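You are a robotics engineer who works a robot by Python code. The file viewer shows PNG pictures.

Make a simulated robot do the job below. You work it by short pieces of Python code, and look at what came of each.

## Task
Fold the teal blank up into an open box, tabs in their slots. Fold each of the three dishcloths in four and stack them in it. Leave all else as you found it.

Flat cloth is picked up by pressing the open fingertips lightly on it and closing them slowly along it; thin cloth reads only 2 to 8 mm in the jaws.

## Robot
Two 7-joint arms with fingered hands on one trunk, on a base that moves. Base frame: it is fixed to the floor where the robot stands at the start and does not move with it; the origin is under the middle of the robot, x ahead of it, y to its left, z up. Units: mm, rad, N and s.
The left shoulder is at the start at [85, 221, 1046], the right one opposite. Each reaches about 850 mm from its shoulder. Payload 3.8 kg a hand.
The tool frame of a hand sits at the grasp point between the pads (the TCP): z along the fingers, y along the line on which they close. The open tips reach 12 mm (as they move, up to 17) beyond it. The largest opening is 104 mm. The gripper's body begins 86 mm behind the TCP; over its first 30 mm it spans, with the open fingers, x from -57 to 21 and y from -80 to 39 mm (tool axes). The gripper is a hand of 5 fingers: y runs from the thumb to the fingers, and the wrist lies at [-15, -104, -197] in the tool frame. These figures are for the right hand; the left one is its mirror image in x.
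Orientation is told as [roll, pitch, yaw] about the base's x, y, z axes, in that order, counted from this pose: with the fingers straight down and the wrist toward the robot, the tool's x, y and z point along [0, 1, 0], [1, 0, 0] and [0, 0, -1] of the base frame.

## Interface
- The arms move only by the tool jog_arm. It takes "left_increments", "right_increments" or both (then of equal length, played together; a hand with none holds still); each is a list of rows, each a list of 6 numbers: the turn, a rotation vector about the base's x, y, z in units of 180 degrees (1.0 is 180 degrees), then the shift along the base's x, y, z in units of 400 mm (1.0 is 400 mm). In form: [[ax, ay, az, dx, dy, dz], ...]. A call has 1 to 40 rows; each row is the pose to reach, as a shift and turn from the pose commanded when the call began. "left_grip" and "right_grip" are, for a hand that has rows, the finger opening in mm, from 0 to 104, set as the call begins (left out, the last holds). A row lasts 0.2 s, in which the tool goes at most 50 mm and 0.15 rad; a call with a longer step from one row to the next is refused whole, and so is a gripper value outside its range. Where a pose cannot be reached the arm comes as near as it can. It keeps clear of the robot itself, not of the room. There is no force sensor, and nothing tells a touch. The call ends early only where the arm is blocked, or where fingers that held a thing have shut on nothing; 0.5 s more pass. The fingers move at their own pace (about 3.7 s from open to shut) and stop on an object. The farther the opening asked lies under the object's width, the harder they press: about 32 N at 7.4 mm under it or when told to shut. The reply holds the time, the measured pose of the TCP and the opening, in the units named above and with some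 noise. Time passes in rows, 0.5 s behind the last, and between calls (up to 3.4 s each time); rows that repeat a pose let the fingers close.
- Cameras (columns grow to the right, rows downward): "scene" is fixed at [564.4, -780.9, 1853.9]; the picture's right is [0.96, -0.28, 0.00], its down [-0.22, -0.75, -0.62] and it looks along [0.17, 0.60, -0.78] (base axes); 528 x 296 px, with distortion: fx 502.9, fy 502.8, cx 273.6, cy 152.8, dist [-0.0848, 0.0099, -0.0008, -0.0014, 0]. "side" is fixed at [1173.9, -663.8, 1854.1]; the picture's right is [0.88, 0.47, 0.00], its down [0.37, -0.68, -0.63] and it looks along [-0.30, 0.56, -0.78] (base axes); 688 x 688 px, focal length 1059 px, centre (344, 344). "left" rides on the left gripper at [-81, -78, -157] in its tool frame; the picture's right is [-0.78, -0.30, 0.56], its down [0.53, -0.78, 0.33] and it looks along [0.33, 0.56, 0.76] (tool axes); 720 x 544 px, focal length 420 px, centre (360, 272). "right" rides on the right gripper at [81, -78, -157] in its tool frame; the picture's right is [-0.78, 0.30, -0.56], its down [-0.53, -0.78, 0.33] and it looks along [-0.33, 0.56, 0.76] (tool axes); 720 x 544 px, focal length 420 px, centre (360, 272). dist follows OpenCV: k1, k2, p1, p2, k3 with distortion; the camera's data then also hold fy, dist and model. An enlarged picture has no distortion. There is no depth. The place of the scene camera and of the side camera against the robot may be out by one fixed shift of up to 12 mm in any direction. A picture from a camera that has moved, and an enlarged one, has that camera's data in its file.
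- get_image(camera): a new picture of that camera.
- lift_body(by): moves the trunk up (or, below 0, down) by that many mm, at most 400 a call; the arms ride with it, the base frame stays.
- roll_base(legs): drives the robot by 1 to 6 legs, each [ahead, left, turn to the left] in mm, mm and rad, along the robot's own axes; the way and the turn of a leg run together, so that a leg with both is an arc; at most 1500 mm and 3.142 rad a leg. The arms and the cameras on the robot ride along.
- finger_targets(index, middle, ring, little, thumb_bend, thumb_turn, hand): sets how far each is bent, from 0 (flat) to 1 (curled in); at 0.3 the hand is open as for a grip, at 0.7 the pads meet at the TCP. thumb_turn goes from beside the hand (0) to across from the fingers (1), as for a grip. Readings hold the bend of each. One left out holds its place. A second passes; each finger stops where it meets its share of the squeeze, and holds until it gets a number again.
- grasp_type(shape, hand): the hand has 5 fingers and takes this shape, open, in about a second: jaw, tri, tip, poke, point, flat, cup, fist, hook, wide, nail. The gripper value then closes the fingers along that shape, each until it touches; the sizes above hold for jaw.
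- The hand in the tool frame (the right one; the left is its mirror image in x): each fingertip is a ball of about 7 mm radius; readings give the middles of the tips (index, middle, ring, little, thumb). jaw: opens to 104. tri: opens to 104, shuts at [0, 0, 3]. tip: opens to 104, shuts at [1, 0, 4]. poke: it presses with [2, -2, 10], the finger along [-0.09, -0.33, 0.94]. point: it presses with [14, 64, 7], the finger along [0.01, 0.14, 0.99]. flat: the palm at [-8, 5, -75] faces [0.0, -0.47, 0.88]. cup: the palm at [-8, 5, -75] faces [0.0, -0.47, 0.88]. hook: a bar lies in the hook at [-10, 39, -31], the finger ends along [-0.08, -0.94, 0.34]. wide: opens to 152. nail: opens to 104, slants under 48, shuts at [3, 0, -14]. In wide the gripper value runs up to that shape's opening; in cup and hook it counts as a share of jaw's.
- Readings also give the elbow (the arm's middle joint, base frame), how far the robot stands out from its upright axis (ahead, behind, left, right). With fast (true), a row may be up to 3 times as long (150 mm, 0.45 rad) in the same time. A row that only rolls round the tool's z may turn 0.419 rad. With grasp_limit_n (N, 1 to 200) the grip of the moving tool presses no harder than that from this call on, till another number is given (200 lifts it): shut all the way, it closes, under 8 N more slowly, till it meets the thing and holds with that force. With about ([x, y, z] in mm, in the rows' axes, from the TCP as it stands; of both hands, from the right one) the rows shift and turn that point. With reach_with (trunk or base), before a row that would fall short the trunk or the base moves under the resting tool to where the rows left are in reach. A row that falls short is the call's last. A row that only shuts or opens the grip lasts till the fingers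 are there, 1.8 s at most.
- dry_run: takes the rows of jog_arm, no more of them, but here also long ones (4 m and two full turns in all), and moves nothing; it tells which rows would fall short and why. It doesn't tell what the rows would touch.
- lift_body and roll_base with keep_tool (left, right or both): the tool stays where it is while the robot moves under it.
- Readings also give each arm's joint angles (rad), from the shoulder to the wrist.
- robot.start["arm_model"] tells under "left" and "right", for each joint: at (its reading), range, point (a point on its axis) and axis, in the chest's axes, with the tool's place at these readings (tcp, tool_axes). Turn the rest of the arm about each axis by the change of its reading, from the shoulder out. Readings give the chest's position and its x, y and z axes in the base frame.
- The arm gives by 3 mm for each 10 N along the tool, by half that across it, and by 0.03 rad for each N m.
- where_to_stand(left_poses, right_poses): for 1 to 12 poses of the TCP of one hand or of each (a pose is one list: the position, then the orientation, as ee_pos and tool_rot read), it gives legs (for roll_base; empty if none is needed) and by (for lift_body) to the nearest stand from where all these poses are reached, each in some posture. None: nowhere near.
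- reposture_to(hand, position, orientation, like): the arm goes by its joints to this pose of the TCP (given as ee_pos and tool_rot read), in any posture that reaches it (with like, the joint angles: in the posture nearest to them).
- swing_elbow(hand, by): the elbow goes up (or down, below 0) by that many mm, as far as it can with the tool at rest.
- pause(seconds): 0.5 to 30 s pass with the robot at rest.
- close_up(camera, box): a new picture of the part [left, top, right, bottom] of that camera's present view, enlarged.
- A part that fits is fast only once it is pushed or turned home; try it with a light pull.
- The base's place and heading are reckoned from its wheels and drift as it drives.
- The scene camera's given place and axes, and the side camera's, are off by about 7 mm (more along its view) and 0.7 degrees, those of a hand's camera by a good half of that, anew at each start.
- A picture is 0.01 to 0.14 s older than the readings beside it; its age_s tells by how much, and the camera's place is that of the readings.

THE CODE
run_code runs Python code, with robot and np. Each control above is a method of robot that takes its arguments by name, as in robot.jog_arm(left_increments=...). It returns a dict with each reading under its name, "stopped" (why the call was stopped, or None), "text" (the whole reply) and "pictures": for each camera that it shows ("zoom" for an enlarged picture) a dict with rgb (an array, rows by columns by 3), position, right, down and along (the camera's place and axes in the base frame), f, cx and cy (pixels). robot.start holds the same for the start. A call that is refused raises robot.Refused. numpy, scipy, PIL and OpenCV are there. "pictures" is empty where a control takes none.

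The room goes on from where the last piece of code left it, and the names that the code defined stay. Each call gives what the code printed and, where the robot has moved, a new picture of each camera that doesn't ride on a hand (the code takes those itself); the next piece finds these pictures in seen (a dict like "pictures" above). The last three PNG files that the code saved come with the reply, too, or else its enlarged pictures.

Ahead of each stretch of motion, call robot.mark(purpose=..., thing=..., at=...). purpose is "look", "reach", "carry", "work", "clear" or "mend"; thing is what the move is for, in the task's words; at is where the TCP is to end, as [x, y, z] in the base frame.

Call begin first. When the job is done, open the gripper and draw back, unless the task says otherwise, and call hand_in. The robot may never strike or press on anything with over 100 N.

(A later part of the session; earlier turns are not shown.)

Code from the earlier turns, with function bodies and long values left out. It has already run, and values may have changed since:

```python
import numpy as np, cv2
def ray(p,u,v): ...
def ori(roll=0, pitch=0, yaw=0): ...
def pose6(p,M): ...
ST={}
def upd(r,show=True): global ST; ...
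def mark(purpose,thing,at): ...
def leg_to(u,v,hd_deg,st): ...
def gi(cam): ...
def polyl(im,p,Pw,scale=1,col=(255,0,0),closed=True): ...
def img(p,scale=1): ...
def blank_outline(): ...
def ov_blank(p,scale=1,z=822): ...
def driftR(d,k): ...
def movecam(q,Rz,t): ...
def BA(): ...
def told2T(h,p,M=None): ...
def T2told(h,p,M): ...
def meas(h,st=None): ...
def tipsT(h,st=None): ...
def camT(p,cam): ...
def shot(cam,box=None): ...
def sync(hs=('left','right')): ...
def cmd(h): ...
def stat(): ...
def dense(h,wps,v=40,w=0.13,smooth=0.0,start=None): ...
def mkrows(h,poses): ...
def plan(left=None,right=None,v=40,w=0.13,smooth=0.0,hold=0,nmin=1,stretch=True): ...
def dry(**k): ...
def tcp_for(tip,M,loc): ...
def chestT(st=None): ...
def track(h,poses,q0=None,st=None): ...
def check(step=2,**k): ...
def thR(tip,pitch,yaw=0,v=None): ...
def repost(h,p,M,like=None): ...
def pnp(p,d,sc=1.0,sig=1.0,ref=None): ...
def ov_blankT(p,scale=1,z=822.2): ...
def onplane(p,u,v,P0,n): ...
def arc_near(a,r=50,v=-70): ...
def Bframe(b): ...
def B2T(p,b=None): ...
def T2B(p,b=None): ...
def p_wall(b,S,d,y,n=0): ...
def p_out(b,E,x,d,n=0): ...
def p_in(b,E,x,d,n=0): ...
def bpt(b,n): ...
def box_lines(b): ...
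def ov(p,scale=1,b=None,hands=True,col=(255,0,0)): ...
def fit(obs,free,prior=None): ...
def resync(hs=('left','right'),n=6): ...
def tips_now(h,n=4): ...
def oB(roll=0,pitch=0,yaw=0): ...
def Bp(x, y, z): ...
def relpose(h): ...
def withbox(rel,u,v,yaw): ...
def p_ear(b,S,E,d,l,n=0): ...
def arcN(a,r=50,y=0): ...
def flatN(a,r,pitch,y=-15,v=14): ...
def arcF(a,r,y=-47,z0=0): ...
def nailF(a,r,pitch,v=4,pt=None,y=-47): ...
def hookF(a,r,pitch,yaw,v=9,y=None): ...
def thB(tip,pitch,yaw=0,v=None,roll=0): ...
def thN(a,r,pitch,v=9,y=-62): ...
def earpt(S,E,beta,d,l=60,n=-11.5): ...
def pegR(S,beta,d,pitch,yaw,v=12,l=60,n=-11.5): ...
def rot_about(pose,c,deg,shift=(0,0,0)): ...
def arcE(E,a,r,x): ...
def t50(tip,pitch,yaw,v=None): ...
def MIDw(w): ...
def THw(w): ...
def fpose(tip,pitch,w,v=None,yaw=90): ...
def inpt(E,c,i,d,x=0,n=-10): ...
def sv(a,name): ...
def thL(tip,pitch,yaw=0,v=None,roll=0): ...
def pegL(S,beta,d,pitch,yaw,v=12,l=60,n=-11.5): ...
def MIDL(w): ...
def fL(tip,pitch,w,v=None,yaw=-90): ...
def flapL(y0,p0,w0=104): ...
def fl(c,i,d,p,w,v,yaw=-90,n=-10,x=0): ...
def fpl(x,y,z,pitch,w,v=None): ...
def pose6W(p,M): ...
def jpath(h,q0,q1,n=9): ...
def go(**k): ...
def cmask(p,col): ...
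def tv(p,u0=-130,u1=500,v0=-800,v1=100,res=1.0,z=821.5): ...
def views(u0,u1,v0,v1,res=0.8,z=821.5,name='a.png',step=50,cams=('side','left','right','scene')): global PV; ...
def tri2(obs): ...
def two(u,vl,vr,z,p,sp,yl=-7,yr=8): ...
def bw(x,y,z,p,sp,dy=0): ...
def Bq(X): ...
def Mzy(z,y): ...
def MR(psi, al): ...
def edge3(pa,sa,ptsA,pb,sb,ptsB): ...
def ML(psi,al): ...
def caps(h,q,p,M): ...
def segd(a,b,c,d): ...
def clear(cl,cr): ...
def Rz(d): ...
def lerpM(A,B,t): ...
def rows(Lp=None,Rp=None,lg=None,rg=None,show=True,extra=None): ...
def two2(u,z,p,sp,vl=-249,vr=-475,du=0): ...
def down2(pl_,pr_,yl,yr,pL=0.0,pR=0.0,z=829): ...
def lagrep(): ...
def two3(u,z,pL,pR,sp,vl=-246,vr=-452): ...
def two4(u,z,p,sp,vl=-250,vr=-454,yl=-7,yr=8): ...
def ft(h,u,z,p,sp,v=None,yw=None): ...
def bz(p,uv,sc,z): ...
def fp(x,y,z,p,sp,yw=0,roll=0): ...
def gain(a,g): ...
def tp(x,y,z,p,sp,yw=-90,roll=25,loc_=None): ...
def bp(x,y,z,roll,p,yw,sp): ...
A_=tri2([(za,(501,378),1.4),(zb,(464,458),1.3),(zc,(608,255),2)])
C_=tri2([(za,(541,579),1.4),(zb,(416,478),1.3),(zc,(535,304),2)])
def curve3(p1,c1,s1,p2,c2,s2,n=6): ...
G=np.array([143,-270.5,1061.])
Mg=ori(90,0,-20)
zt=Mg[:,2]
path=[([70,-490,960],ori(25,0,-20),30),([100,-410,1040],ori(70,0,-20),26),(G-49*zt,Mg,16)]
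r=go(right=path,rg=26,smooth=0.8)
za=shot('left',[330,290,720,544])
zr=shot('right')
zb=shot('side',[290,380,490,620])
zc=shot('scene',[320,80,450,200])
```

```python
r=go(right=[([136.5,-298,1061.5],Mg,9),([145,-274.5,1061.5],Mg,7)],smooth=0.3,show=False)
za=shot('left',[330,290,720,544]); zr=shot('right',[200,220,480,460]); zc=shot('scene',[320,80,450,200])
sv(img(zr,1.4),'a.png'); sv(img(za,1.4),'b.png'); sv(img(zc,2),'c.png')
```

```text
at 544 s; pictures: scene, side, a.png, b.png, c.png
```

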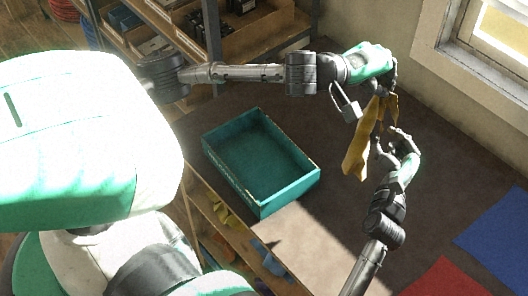

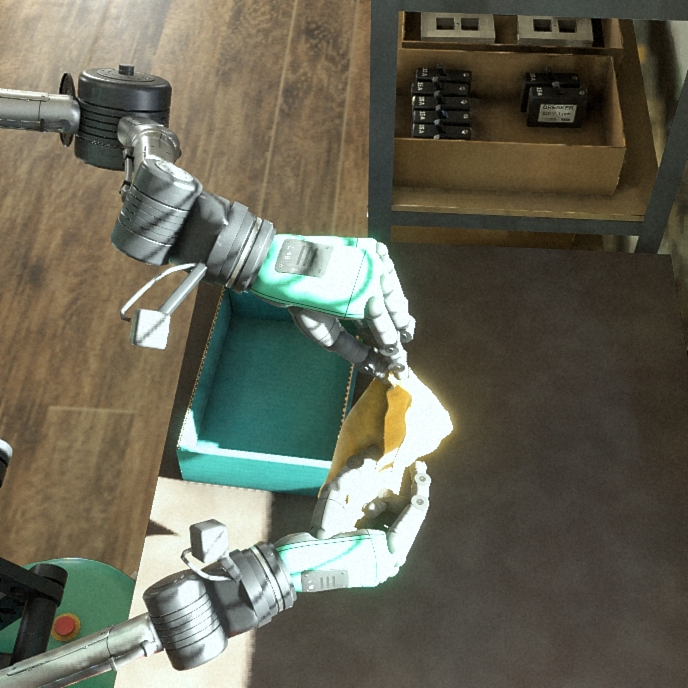

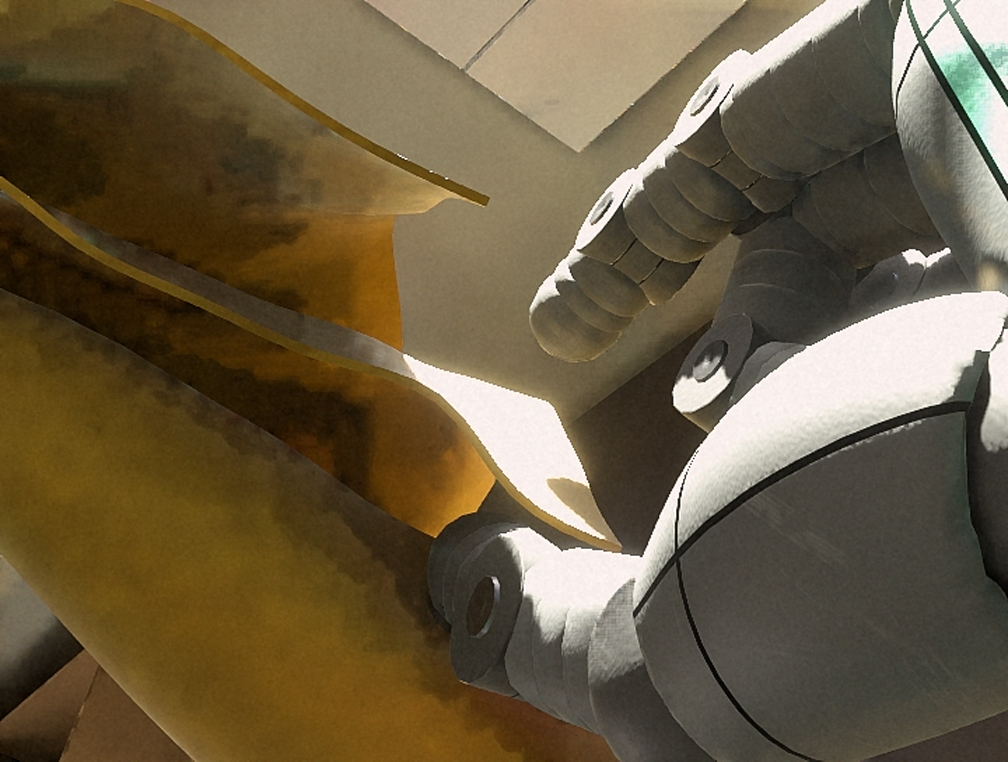

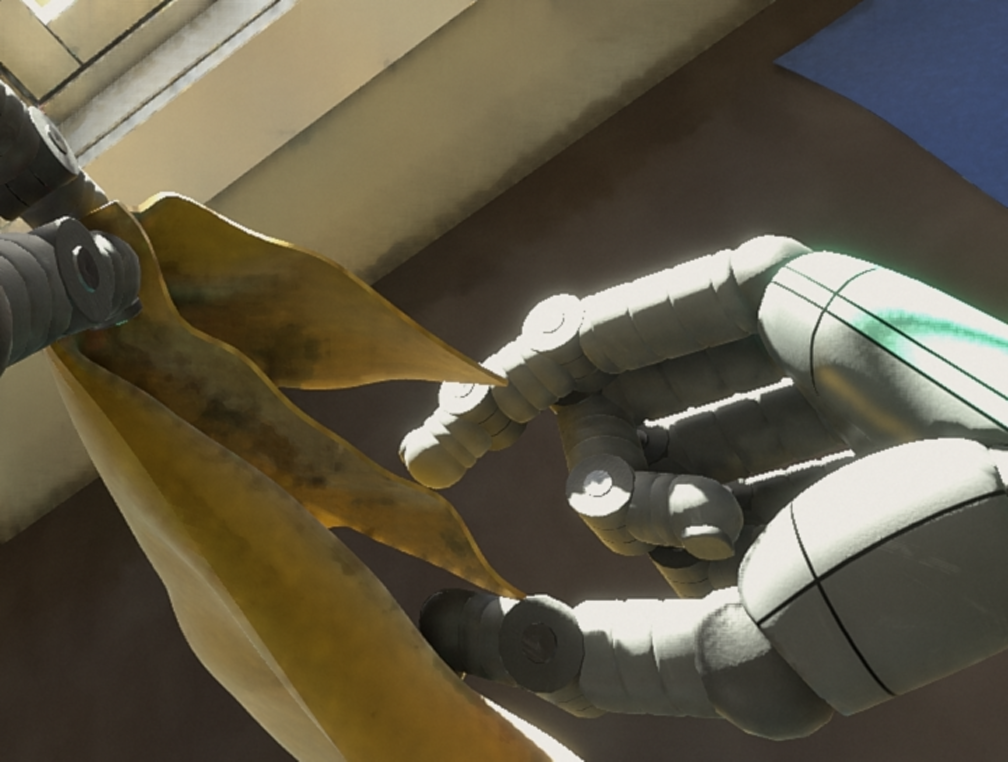

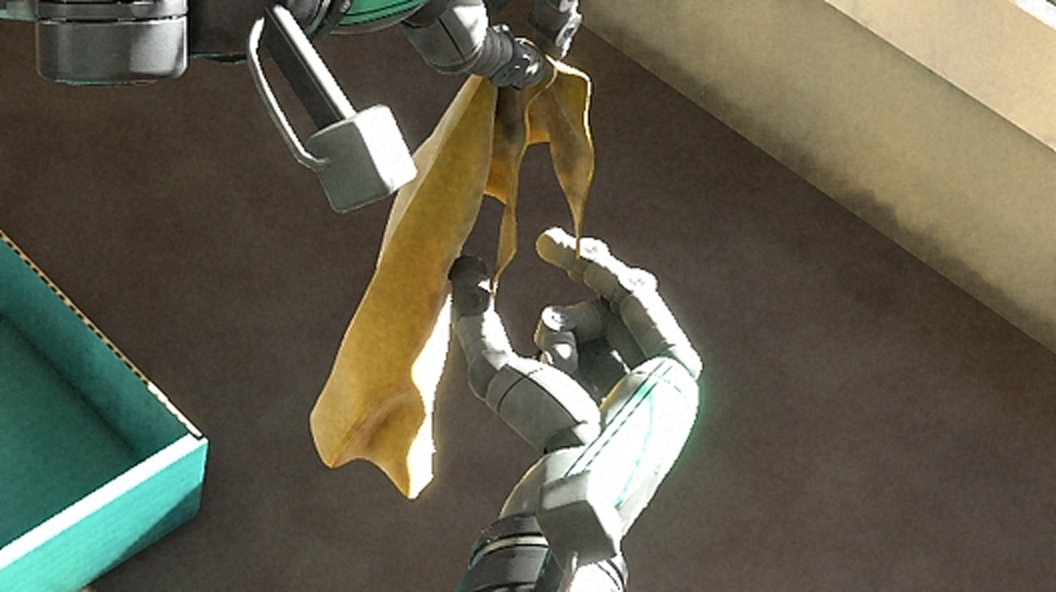

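```python
p,M=meas('right')
def tl(X): return ((np.array(X)-p)@M).round(1)
X,e=tri2([(za,(524,597),1.4),(zr,(621,547),1.4),(zc,(493,300),2)]); print('C',X,e,tl(X))
X,e=tri2([(za,(524,597),1.4),(zr,(621,547),1.4)]); print('C',X,e,tl(X))
X,e=tri2([(za,(447,503),1.4),(zr,(412,378),1.4)]); print('free edge',X,e,tl(X))
X,e=tri2([(za,(345,526),1.4),(zr,(552,402),1.4)]); print('other edge',X,e,tl(X))
```

```text
C [ 131.8 -274.9 1048.7] [1.2, 1.1, 1.3] [-13.3 -12.2  -5. ]
C [ 131.3 -275.8 1048.8] [0.9, 0.9] [-13.2 -12.4  -6. ]
free edge [ 133.  -278.6 1085.5] [1.1, 1.1] [23.5 -9.7 -8. ]
other edge [ 179.  -244.1 1041.6] [1.0, 1.0] [-20.5  21.6  40.1]
at 544 s; pictures: none, as the robot has not moved
```

```python
p,M=cmd('right'); q=p+M@np.array([0,-3,5.5])
try:
    r=rows(Rp=[(q,M)]*5,rg=0,show=False)
except Exception as e: print(e)
print(ST['right_width'],ST['right_bend'],np.round(ST['right_fingertips'],1)[[0,4]])
za=shot('left',[330,290,720,544]); zr=shot('right',[200,220,480,460])
sv(img(zr,1.4),'a.png'); sv(img(za,1.4),'b.png')
```

```text
0.0 [0.66, 0.93, 0.95, 0.96, 0.7, 1.0] [[ 0.5  7.9  4.6]
 [ 0.5 -8.2  4. ]]
at 546 s; pictures: scene, side, a.png, b.png
```

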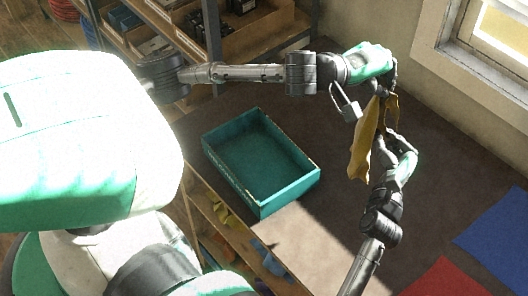

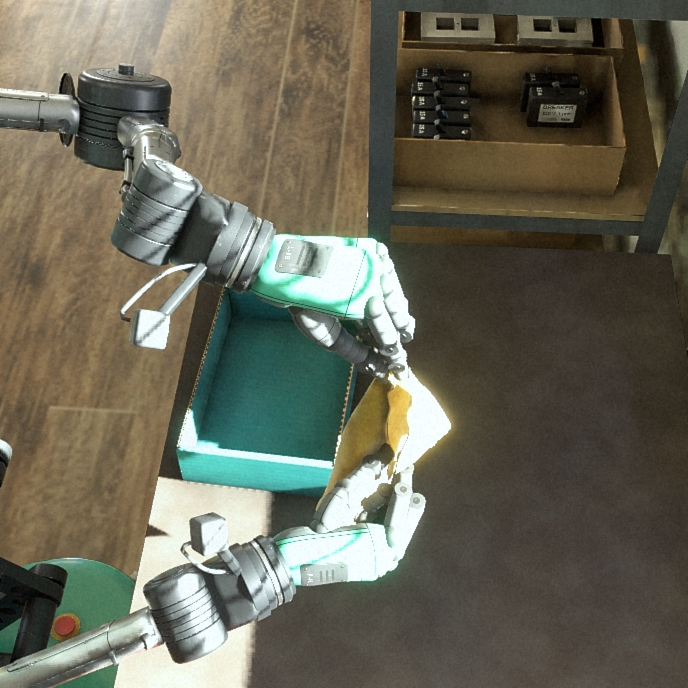

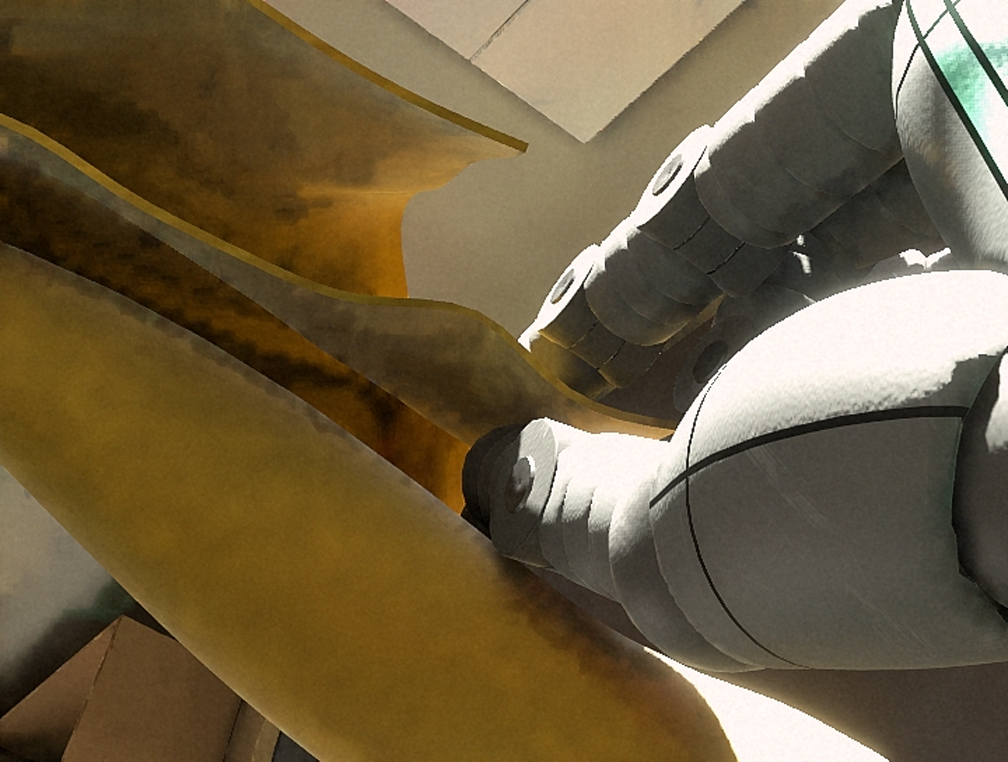

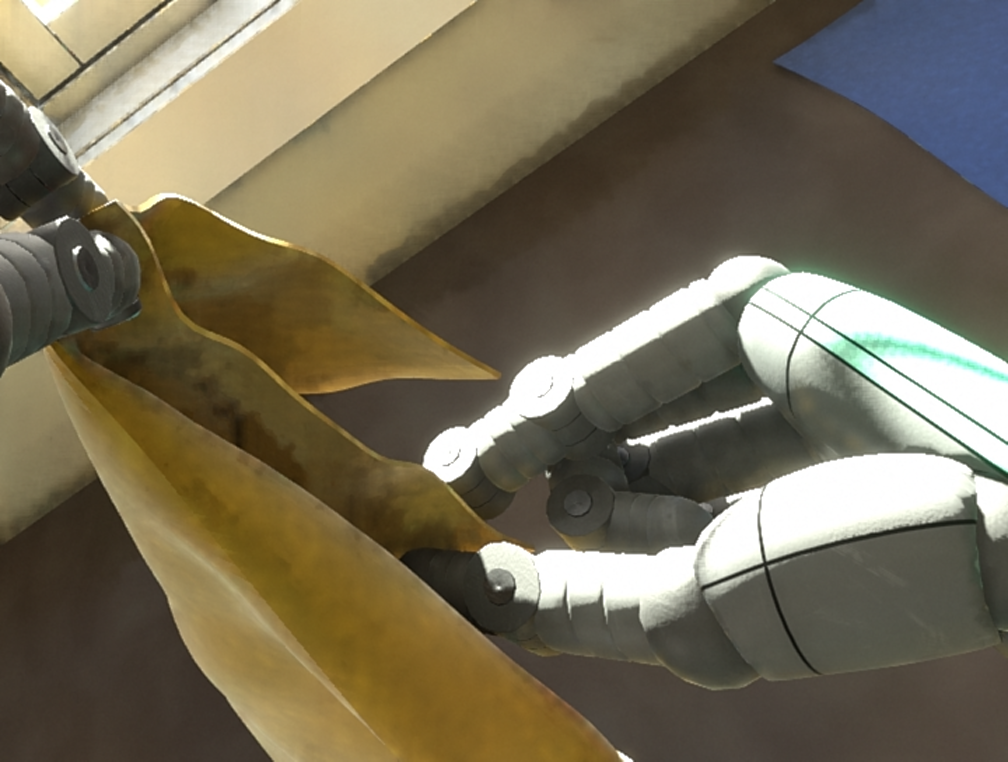

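```python
pl_,Ml_=cmd('left')
R1=[([146,-305,1072],ori(80,-3,-15),12),([144,-342,1108],ori(58,-10,-8),14)]
mark('mend','yellow dishcloth',[140,-390,1205])
r=go(right=R1,smooth=0.6,show=False)
zc=shot('scene',[320,70,470,200]); sv(img(zc,2),'a.png')
R2=[([144,-344,1111],ori(56,-10,-8),1.2),([142,-375,1165],ori(25,-20,-3),16),([140,-390,1205],ori(-5,-28,0),16)]
L2=[(pl_+[0,2,1],Ml_,0.7),([140,-200,1185],ori(-20,-25,-8),18),([135,-190,1100],ori(-55,-12,-3),22),([130,-215,1020],ori(-75,-5,0),20)]
check(step=4,left=L2,right=R2,smooth=0.5)
```

```text
left
  0 [ 140. -259. 1180.] [1.26, 0.37, -1.03, 1.83, 0.31, -1.39, 0.96] err 0.0 elb [-151.   66. 1159.] d 426
  4 [ 140. -229. 1183.] [1.18, 0.49, -0.9, 1.88, 0.49, -1.26, 0.94] err 0.0 elb [-169.  103. 1147.] d 415
  8 [ 138. -195. 1145.] [0.93, 0.65, -0.69, 1.85, 0.88, -0.93, 0.89] err 0.0 elb [-218.  147. 1107.] d 421
  12 [ 133. -198. 1075.] [0.67, 0.63, -0.6, 1.7, 1.3, -0.64, 0.68] err 0.0 elb [-257.  142. 1059.] d 454
  15 [ 130. -215. 1020.] [0.51, 0.48, -0.53, 1.56, 1.59, -0.54, 0.38] err 0.0 elb [-279.  107. 1018.] d 484
right
  0 [ 144. -342. 1109.] [0.54, 0.58, -0.29, 1.84, 1.0, -0.87, 0.84] err 0.0 elb [-272. -610. 1038.] d 424
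  4 [ 144. -348. 1118.] [0.59, 0.6, -0.31, 1.86, 0.94, -0.93, 0.87] err 0.0 elb [-265. -615. 1047.] d 418
  8 [ 142. -368. 1153.] [0.78, 0.67, -0.41, 1.94, 0.76, -1.16, 0.85] err 0.0 elb [-237. -629. 1085.] d 401
  12 [ 141. -382. 1184.] [0.97, 0.67, -0.56, 1.99, 0.54, -1.39, 0.82] err 0.0 elb [-209. -625. 1119.] d 389
  15 [ 140. -390. 1205.] [1.1, 0.64, -0.7, 2.0, 0.35, -1.55, 0.76] err 0.0 elb [-190. -615. 1141.] d 387
at 548 s; pictures: scene, side, a.png
```

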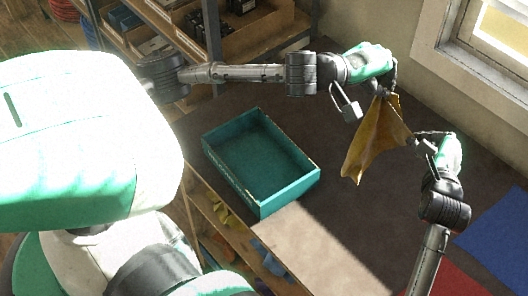

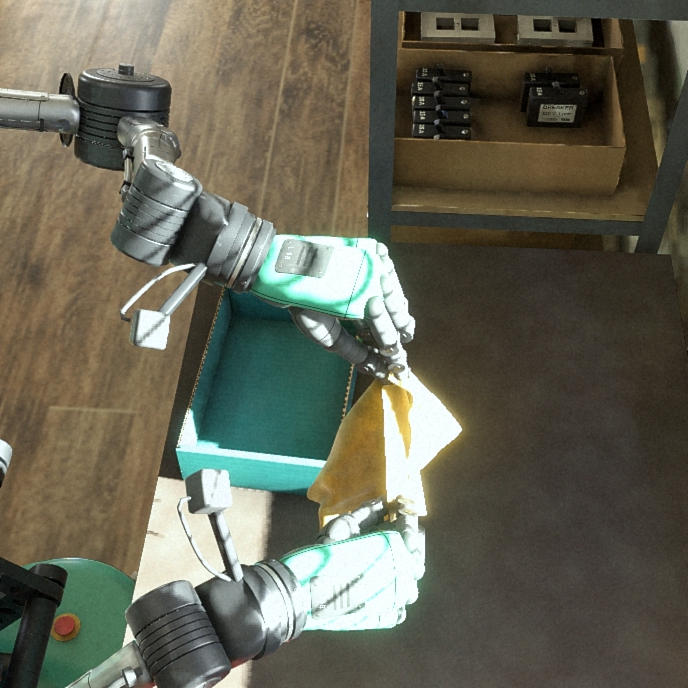

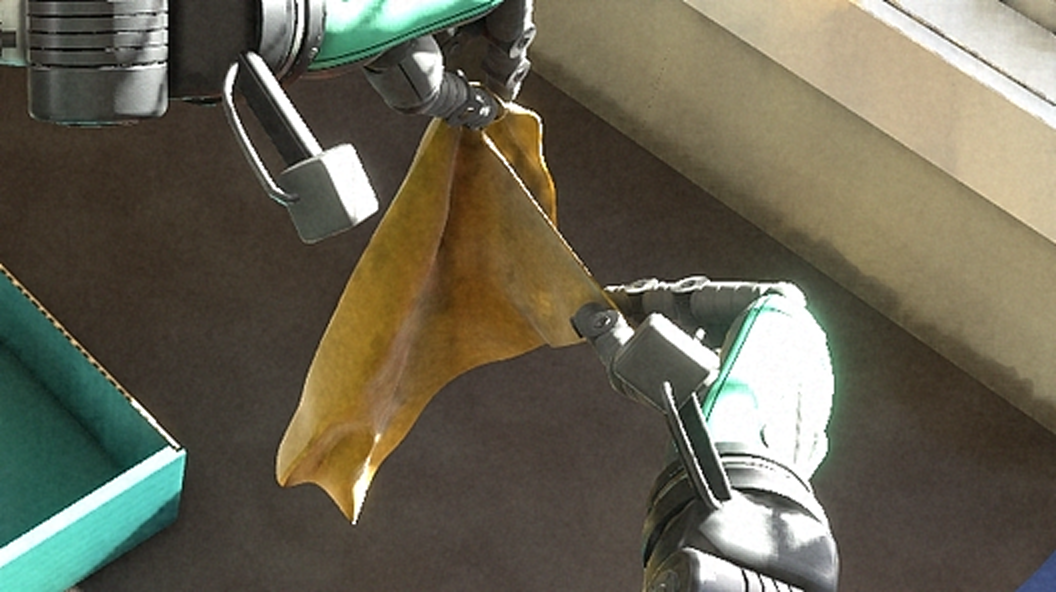

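```python
try: r=rows(Lp=[(pl_,Ml_)]*3,lg=28,show=False)
except Exception as e: print(e)
r=go(left=L2[1:],right=R2[1:],smooth=0.6)
zb=shot('side',[270,430,510,688]); zc=shot('scene',[330,90,490,270]); za=shot('left')
sv(img(za,1.4),'a.png'); sv(img(zb,1.3),'b.png'); sv(img(zc,2),'c.png')
```

```text
left T [ 130.  -214.9 1020.4] [-75.4  -5.2   0.1] lag [0.  0.1 0.4] [-0.4 -0.2  0.1] w 28.2 tip [0.58, 0.93, 0.95, 0.96, 0.58, 1.0] q [0.52, 0.51, -0.56, 1.57, 1.62, -0.51, 0.38] elb [-277.  106. 1021.]
right T [ 139.7 -390.2 1205.9] [ -5.1 -28.1   0.1] lag [-0.3 -0.2  0.9] [-0.1 -0.1  0.1] w 0.0 tip [0.67, 1.0, 1.0, 1.0, 0.7, 1.0] q [1.11, 0.63, -0.7, 1.98, 0.36, -1.55, 0.75] elb [-185. -620. 1144.]
t 554.4 base T [-438.6 -242. ] 0.4 chest [-453.7 -244.2 1246.1] bow 3.0 [-317.0, 139.0]
at 554 s; pictures: scene, side, a.png, b.png, c.png
```

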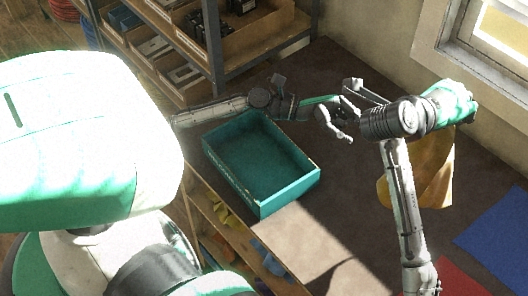

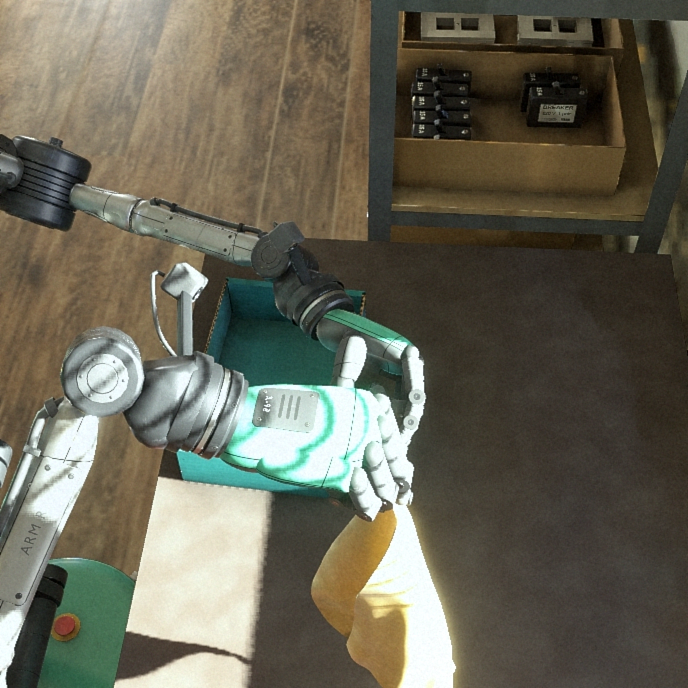

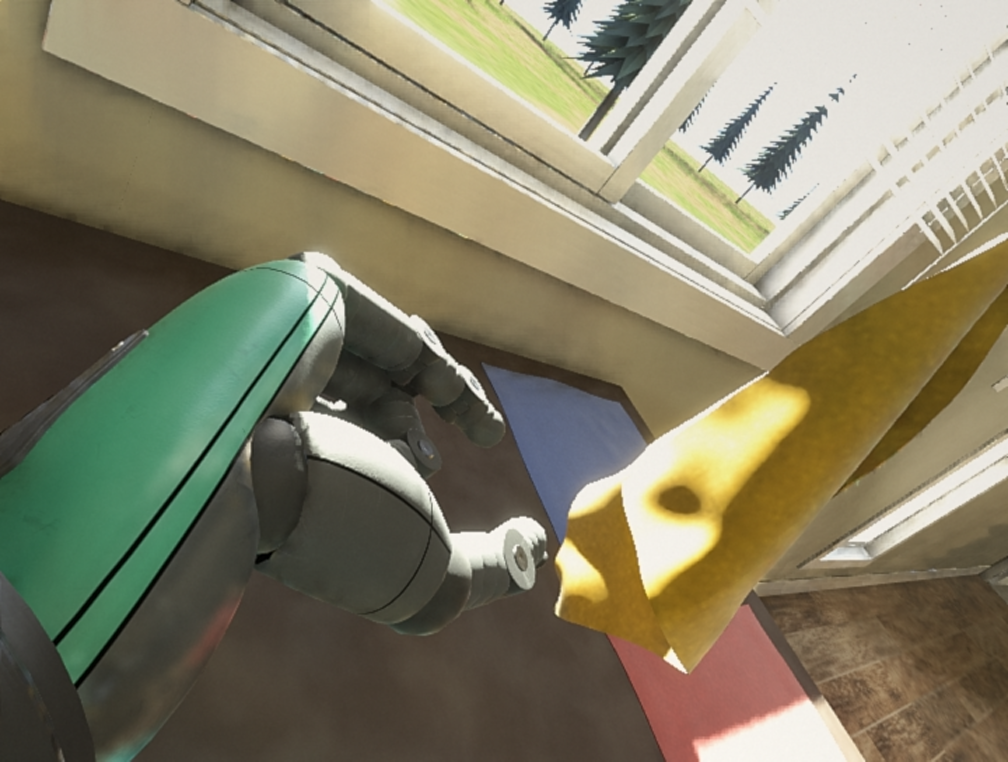

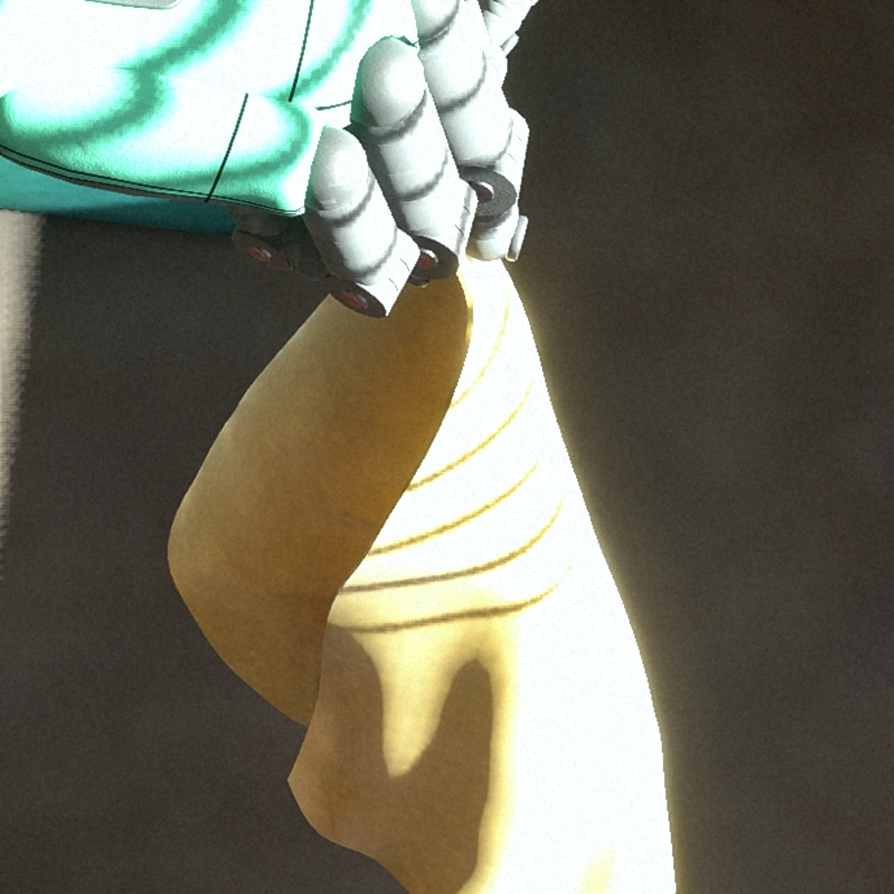

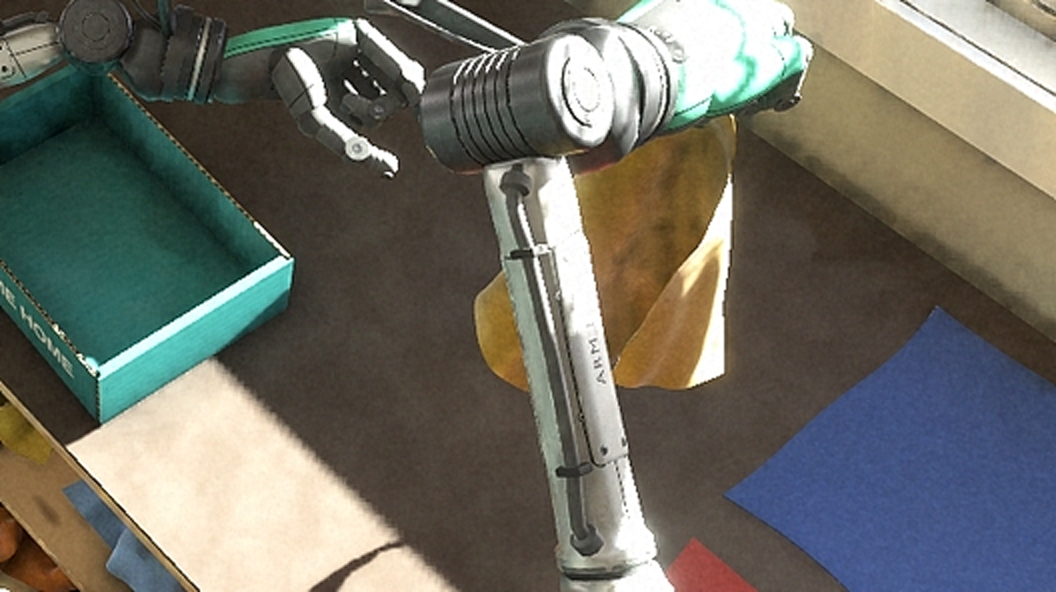

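```python
zb=shot('side',[270,450,510,688]); zc=shot('scene',[350,100,490,230]); za=shot('left'); zr=shot('right')
sv(np.hstack([img(za),img(zr)]),'a.png'); sv(img(zb,1.3),'b.png'); sv(img(zc,2),'c.png')
```

```text
at 558 s; pictures: a.png, b.png, c.png
```

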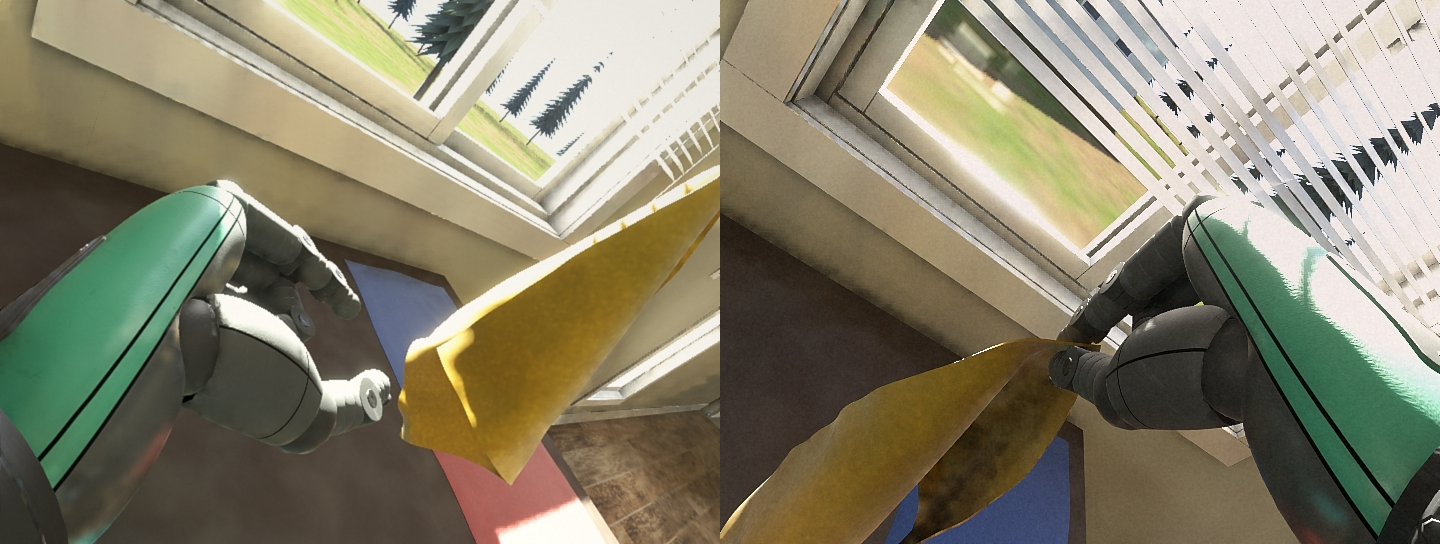

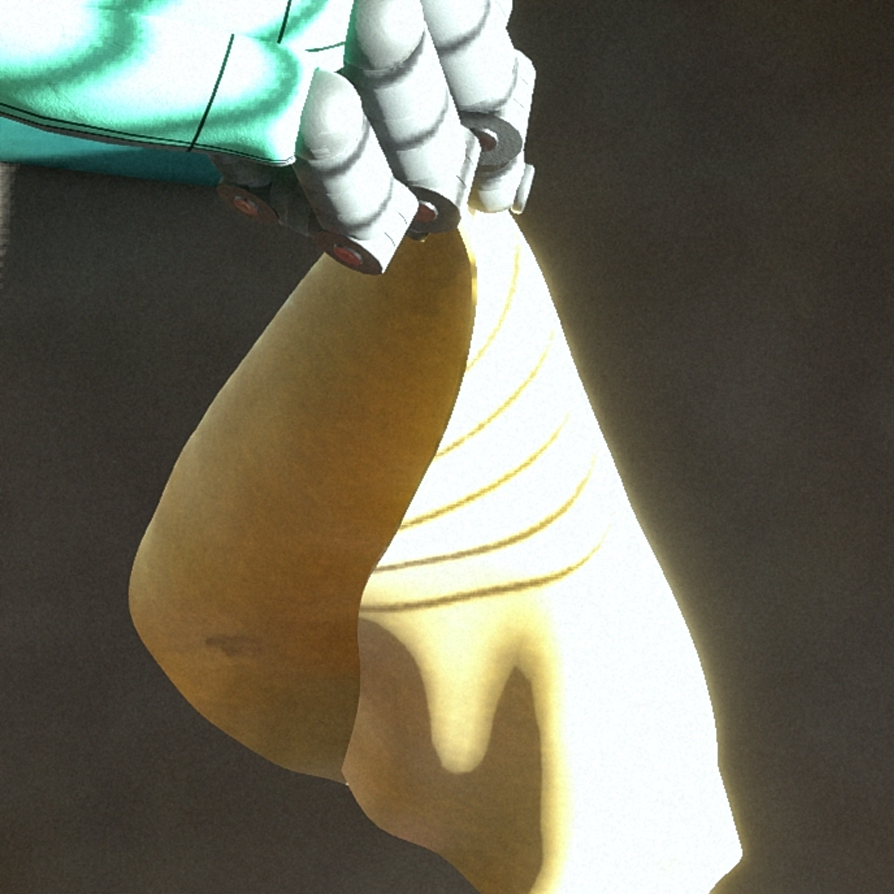

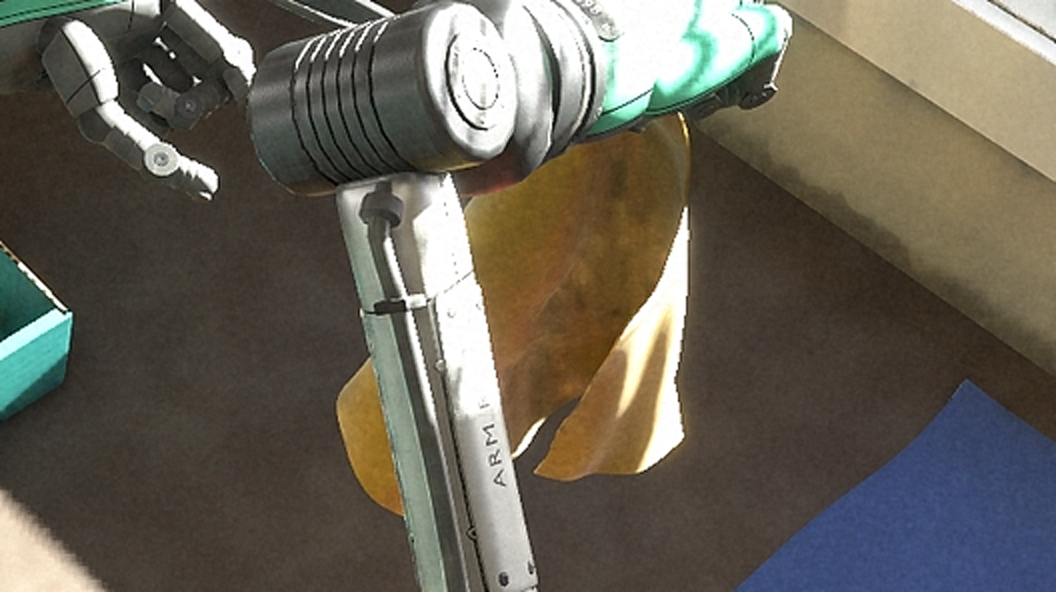

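```python
za=shot('left',[380,250,620,500]); zb=shot('side',[270,450,510,688]); zc=shot('scene',[350,100,490,230]); zr=shot('right',[0,300,360,544])
sv(np.hstack([img(za,1.2),img(zr,1.2)]),'a.png'); sv(img(zb,1.3),'b.png'); sv(img(zc,2),'c.png')
```

```text
at 560 s; pictures: a.png, b.png, c.png
```

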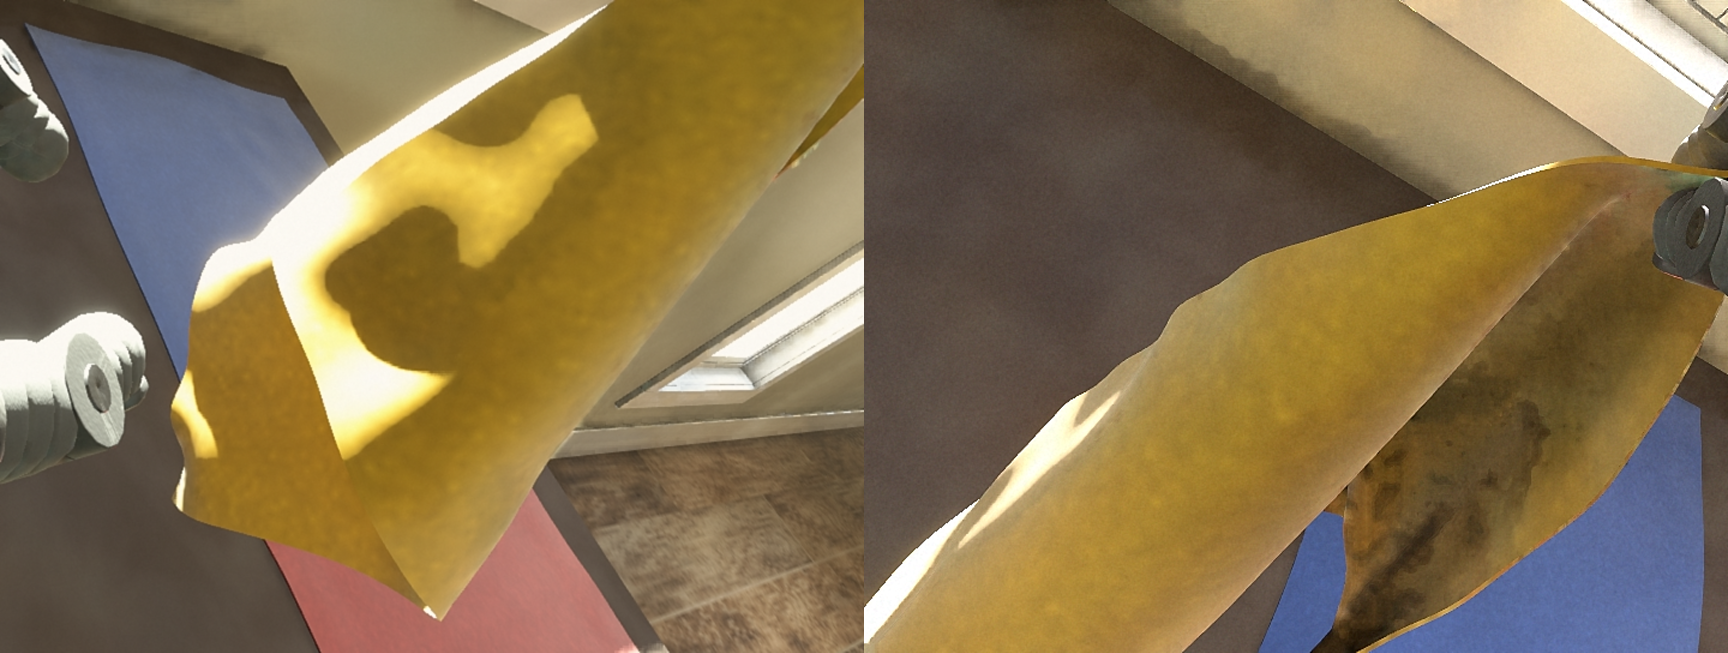

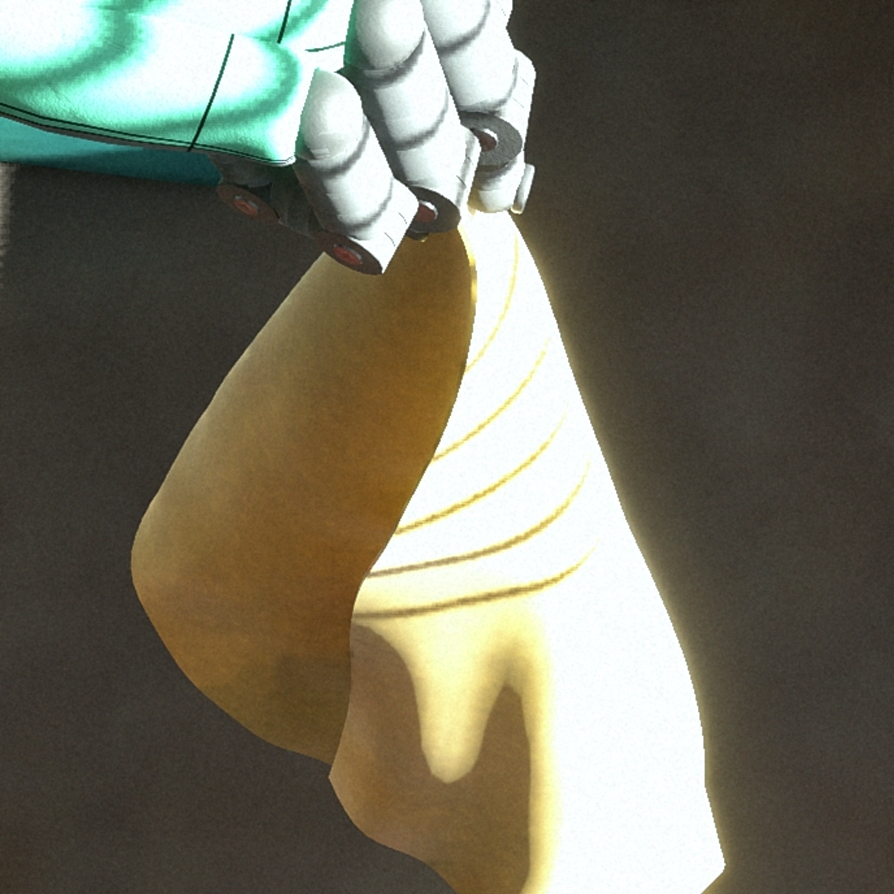

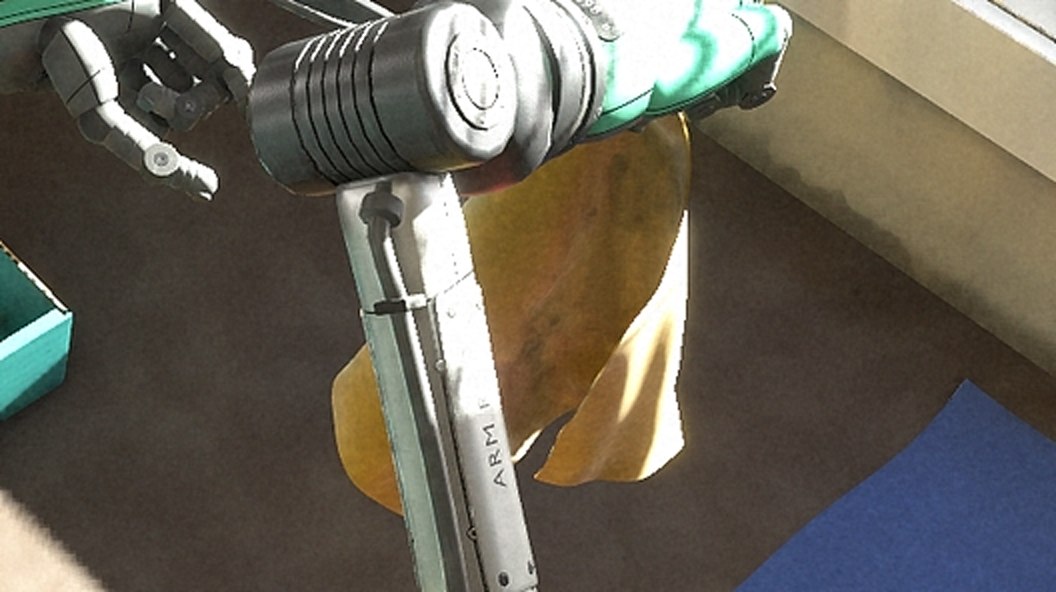

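```python
def raysph(p,uv,sc,c,R):
    o,d=ray(p,uv[0]/sc,uv[1]/sc); d=d/np.linalg.norm(d); b=d@(o-c); D=b*b-((o-c)@(o-c)-R*R)
    return [(o+d*(-b+s*np.sqrt(D))).round() for s in (-1,1)] if D>0 else ('miss',(o-d*b).round(),np.linalg.norm(o-d*b-c).round())
gp=tipsT('right')[[0,4]].mean(0); print(gp)
for R_ in (230,240): print(R_,raysph(za,(272,262),1.2,gp,R_))
print('B',tri2([(zb,(329,776),1.3),(zc,(535,480),2)]))
print('near bulge',tri2([(za,(440,620),1.2),(zb,(133,570),1.3),(zc,(333,400),2)]))
rc=[(x-864,y) for x,y in [(1560,163),(1440,203),(1255,258),(1185,303),(1150,350),(1075,400),(1020,445),(975,500),(900,550),(864,590)]]
curve3(za,[(610,3),(500,65),(400,125),(335,162),(280,210),(255,238),(272,262),(320,390),(345,462)],1.2,zr,rc,1.2)
zr=shot('right'); za2=shot('left',[400,310,490,420]); sv(np.hstack([img(zr,1.2),img(za2,1.2)]),'a.png')
```

```text
[ 141.8 -390.  1202.5]
230 [array([ 102., -217., 1057.]), array([ 169., -355.,  977.])]
240 [array([  93., -198., 1068.]), array([ 178., -374.,  966.])]
B (array([ 121.6, -418.4,  982.3]), [0.4, 0.4])
near bulge (array([  73.5, -347.3,  977. ]), [6.2, 18.4, 20.3])
   [610.   3.] (array([ 153.8, -337.5, 1097.2]), [0.0, 0.0])
   [500.  65.] (array([ 161.7, -340.7, 1068.5]), [0.0, 0.0])
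   [400. 125.] (array([ 167.3, -340.1, 1039.1]), [0.1, 0.1])
   [335. 162.] (array([ 171.2, -338.8, 1018.5]), [0.0, 0.0])
   [280. 210.] (array([ 170.4, -336.9,  997.6]), [0.0, 0.0])
   [255. 238.] (array([ 169. , -336.4,  986.6]), [0.0, 0.0])
   [272. 262.] (array([ 159.5, -334.9,  988.4]), [0.1, 0.1])
   [320. 390.] (array([ 124.7, -324.3,  990.1]), [4.6, 4.6])
   [345. 462.] (array([ 115.5, -323.9,  990.1]), [13.1, 13.1])
at 560 s; pictures: a.png
```

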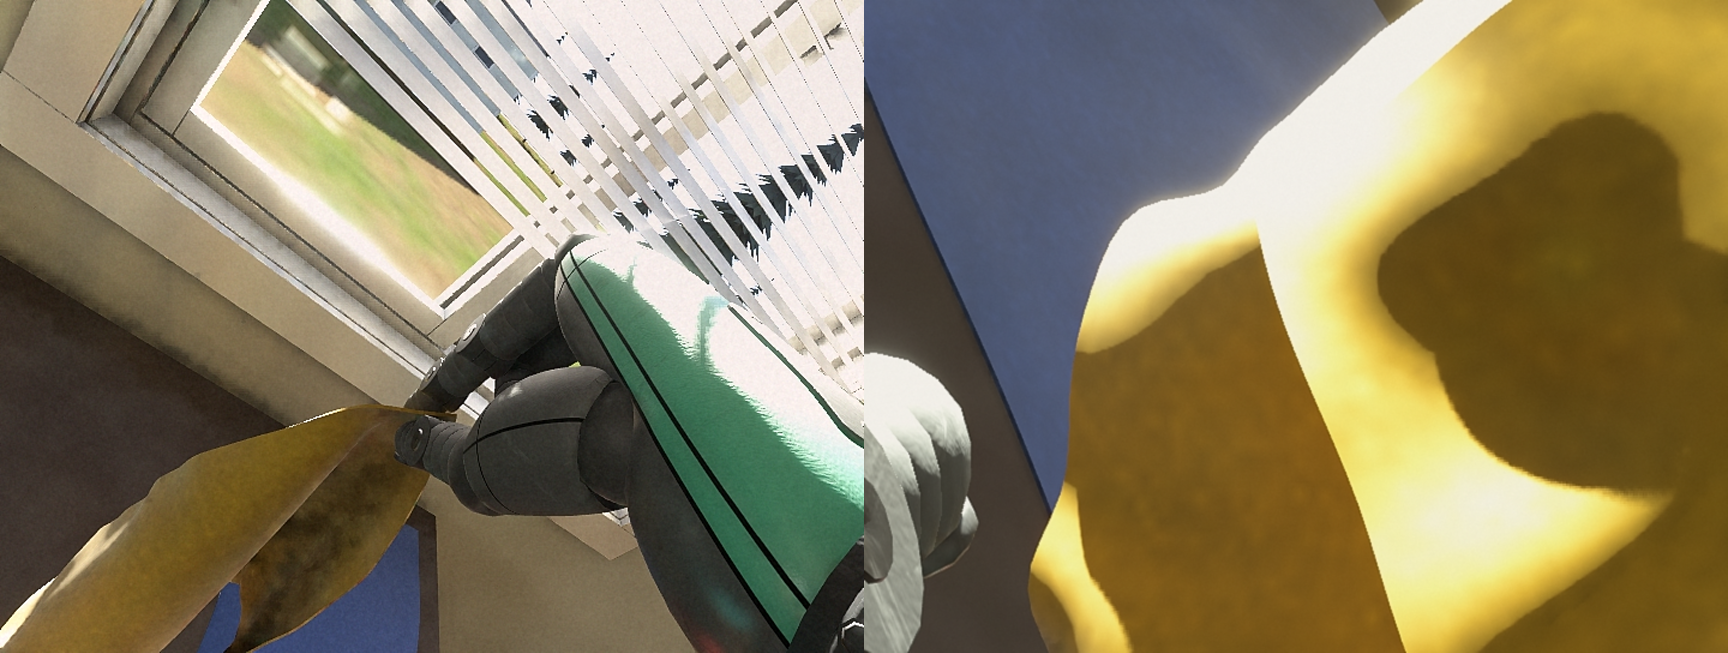

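```python
R3=[([130,-384,1205],ori(-5,-27,12),3.5),([100,-366,1205],ori(-5,-22,63),4.5),([90,-360,1205],ori(-5,-20,75),2.5)]
L3=[([85,-245,1002],ori(-80,-3,-18),8)]
check(step=4,left=L3,right=R3,smooth=0.8)
mark('mend','yellow dishcloth',[60,-315,995])
r=go(left=L3,right=R3,smooth=0.8,show=False)
```

```text
left
  0 [ 127. -217. 1019.] [0.53, 0.5, -0.55, 1.55, 1.65, -0.54, 0.35] err 0.0 elb [-277.  111. 1021.] d 485
  4 [ 116. -224. 1014.] [0.52, 0.47, -0.53, 1.51, 1.74, -0.63, 0.24] err 0.0 elb [-276.  103. 1017.] d 493
  8 [ 105. -232. 1010.] [0.53, 0.44, -0.52, 1.46, 1.81, -0.72, 0.16] err 0.0 elb [-273.   95. 1015.] d 501
  12 [  93. -239. 1005.] [0.54, 0.41, -0.51, 1.41, 1.87, -0.81, 0.1] err 0.0 elb [-270.   87. 1014.] d 510
  15 [  85. -245. 1002.] [0.55, 0.39, -0.51, 1.37, 1.91, -0.87, 0.06] err 0.0 elb [-266.   81. 1013.] d 518
right
  0 [ 137. -388. 1205.] [1.09, 0.66, -0.68, 2.01, 0.41, -1.5, 0.72] err 0.0 elb [-194. -622. 1140.] d 383
  4 [ 124. -380. 1205.] [1.03, 0.76, -0.57, 2.01, 0.76, -1.29, 0.43] err 0.0 elb [-216. -647. 1140.] d 383
  8 [ 109. -371. 1205.] [1.01, 0.77, -0.47, 1.86, 1.27, -1.21, -0.12] err 0.0 elb [-219. -651. 1140.] d 420
  12 [  96. -364. 1205.] [1.07, 0.69, -0.45, 1.67, 1.56, -1.36, -0.5] err 0.0 elb [-201. -633. 1145.] d 461
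  15 [  90. -360. 1205.] [1.11, 0.65, -0.46, 1.59, 1.63, -1.45, -0.62] err 0.0 elb [-191. -623. 1150.] d 477
at 564 s; pictures: scene, side
```

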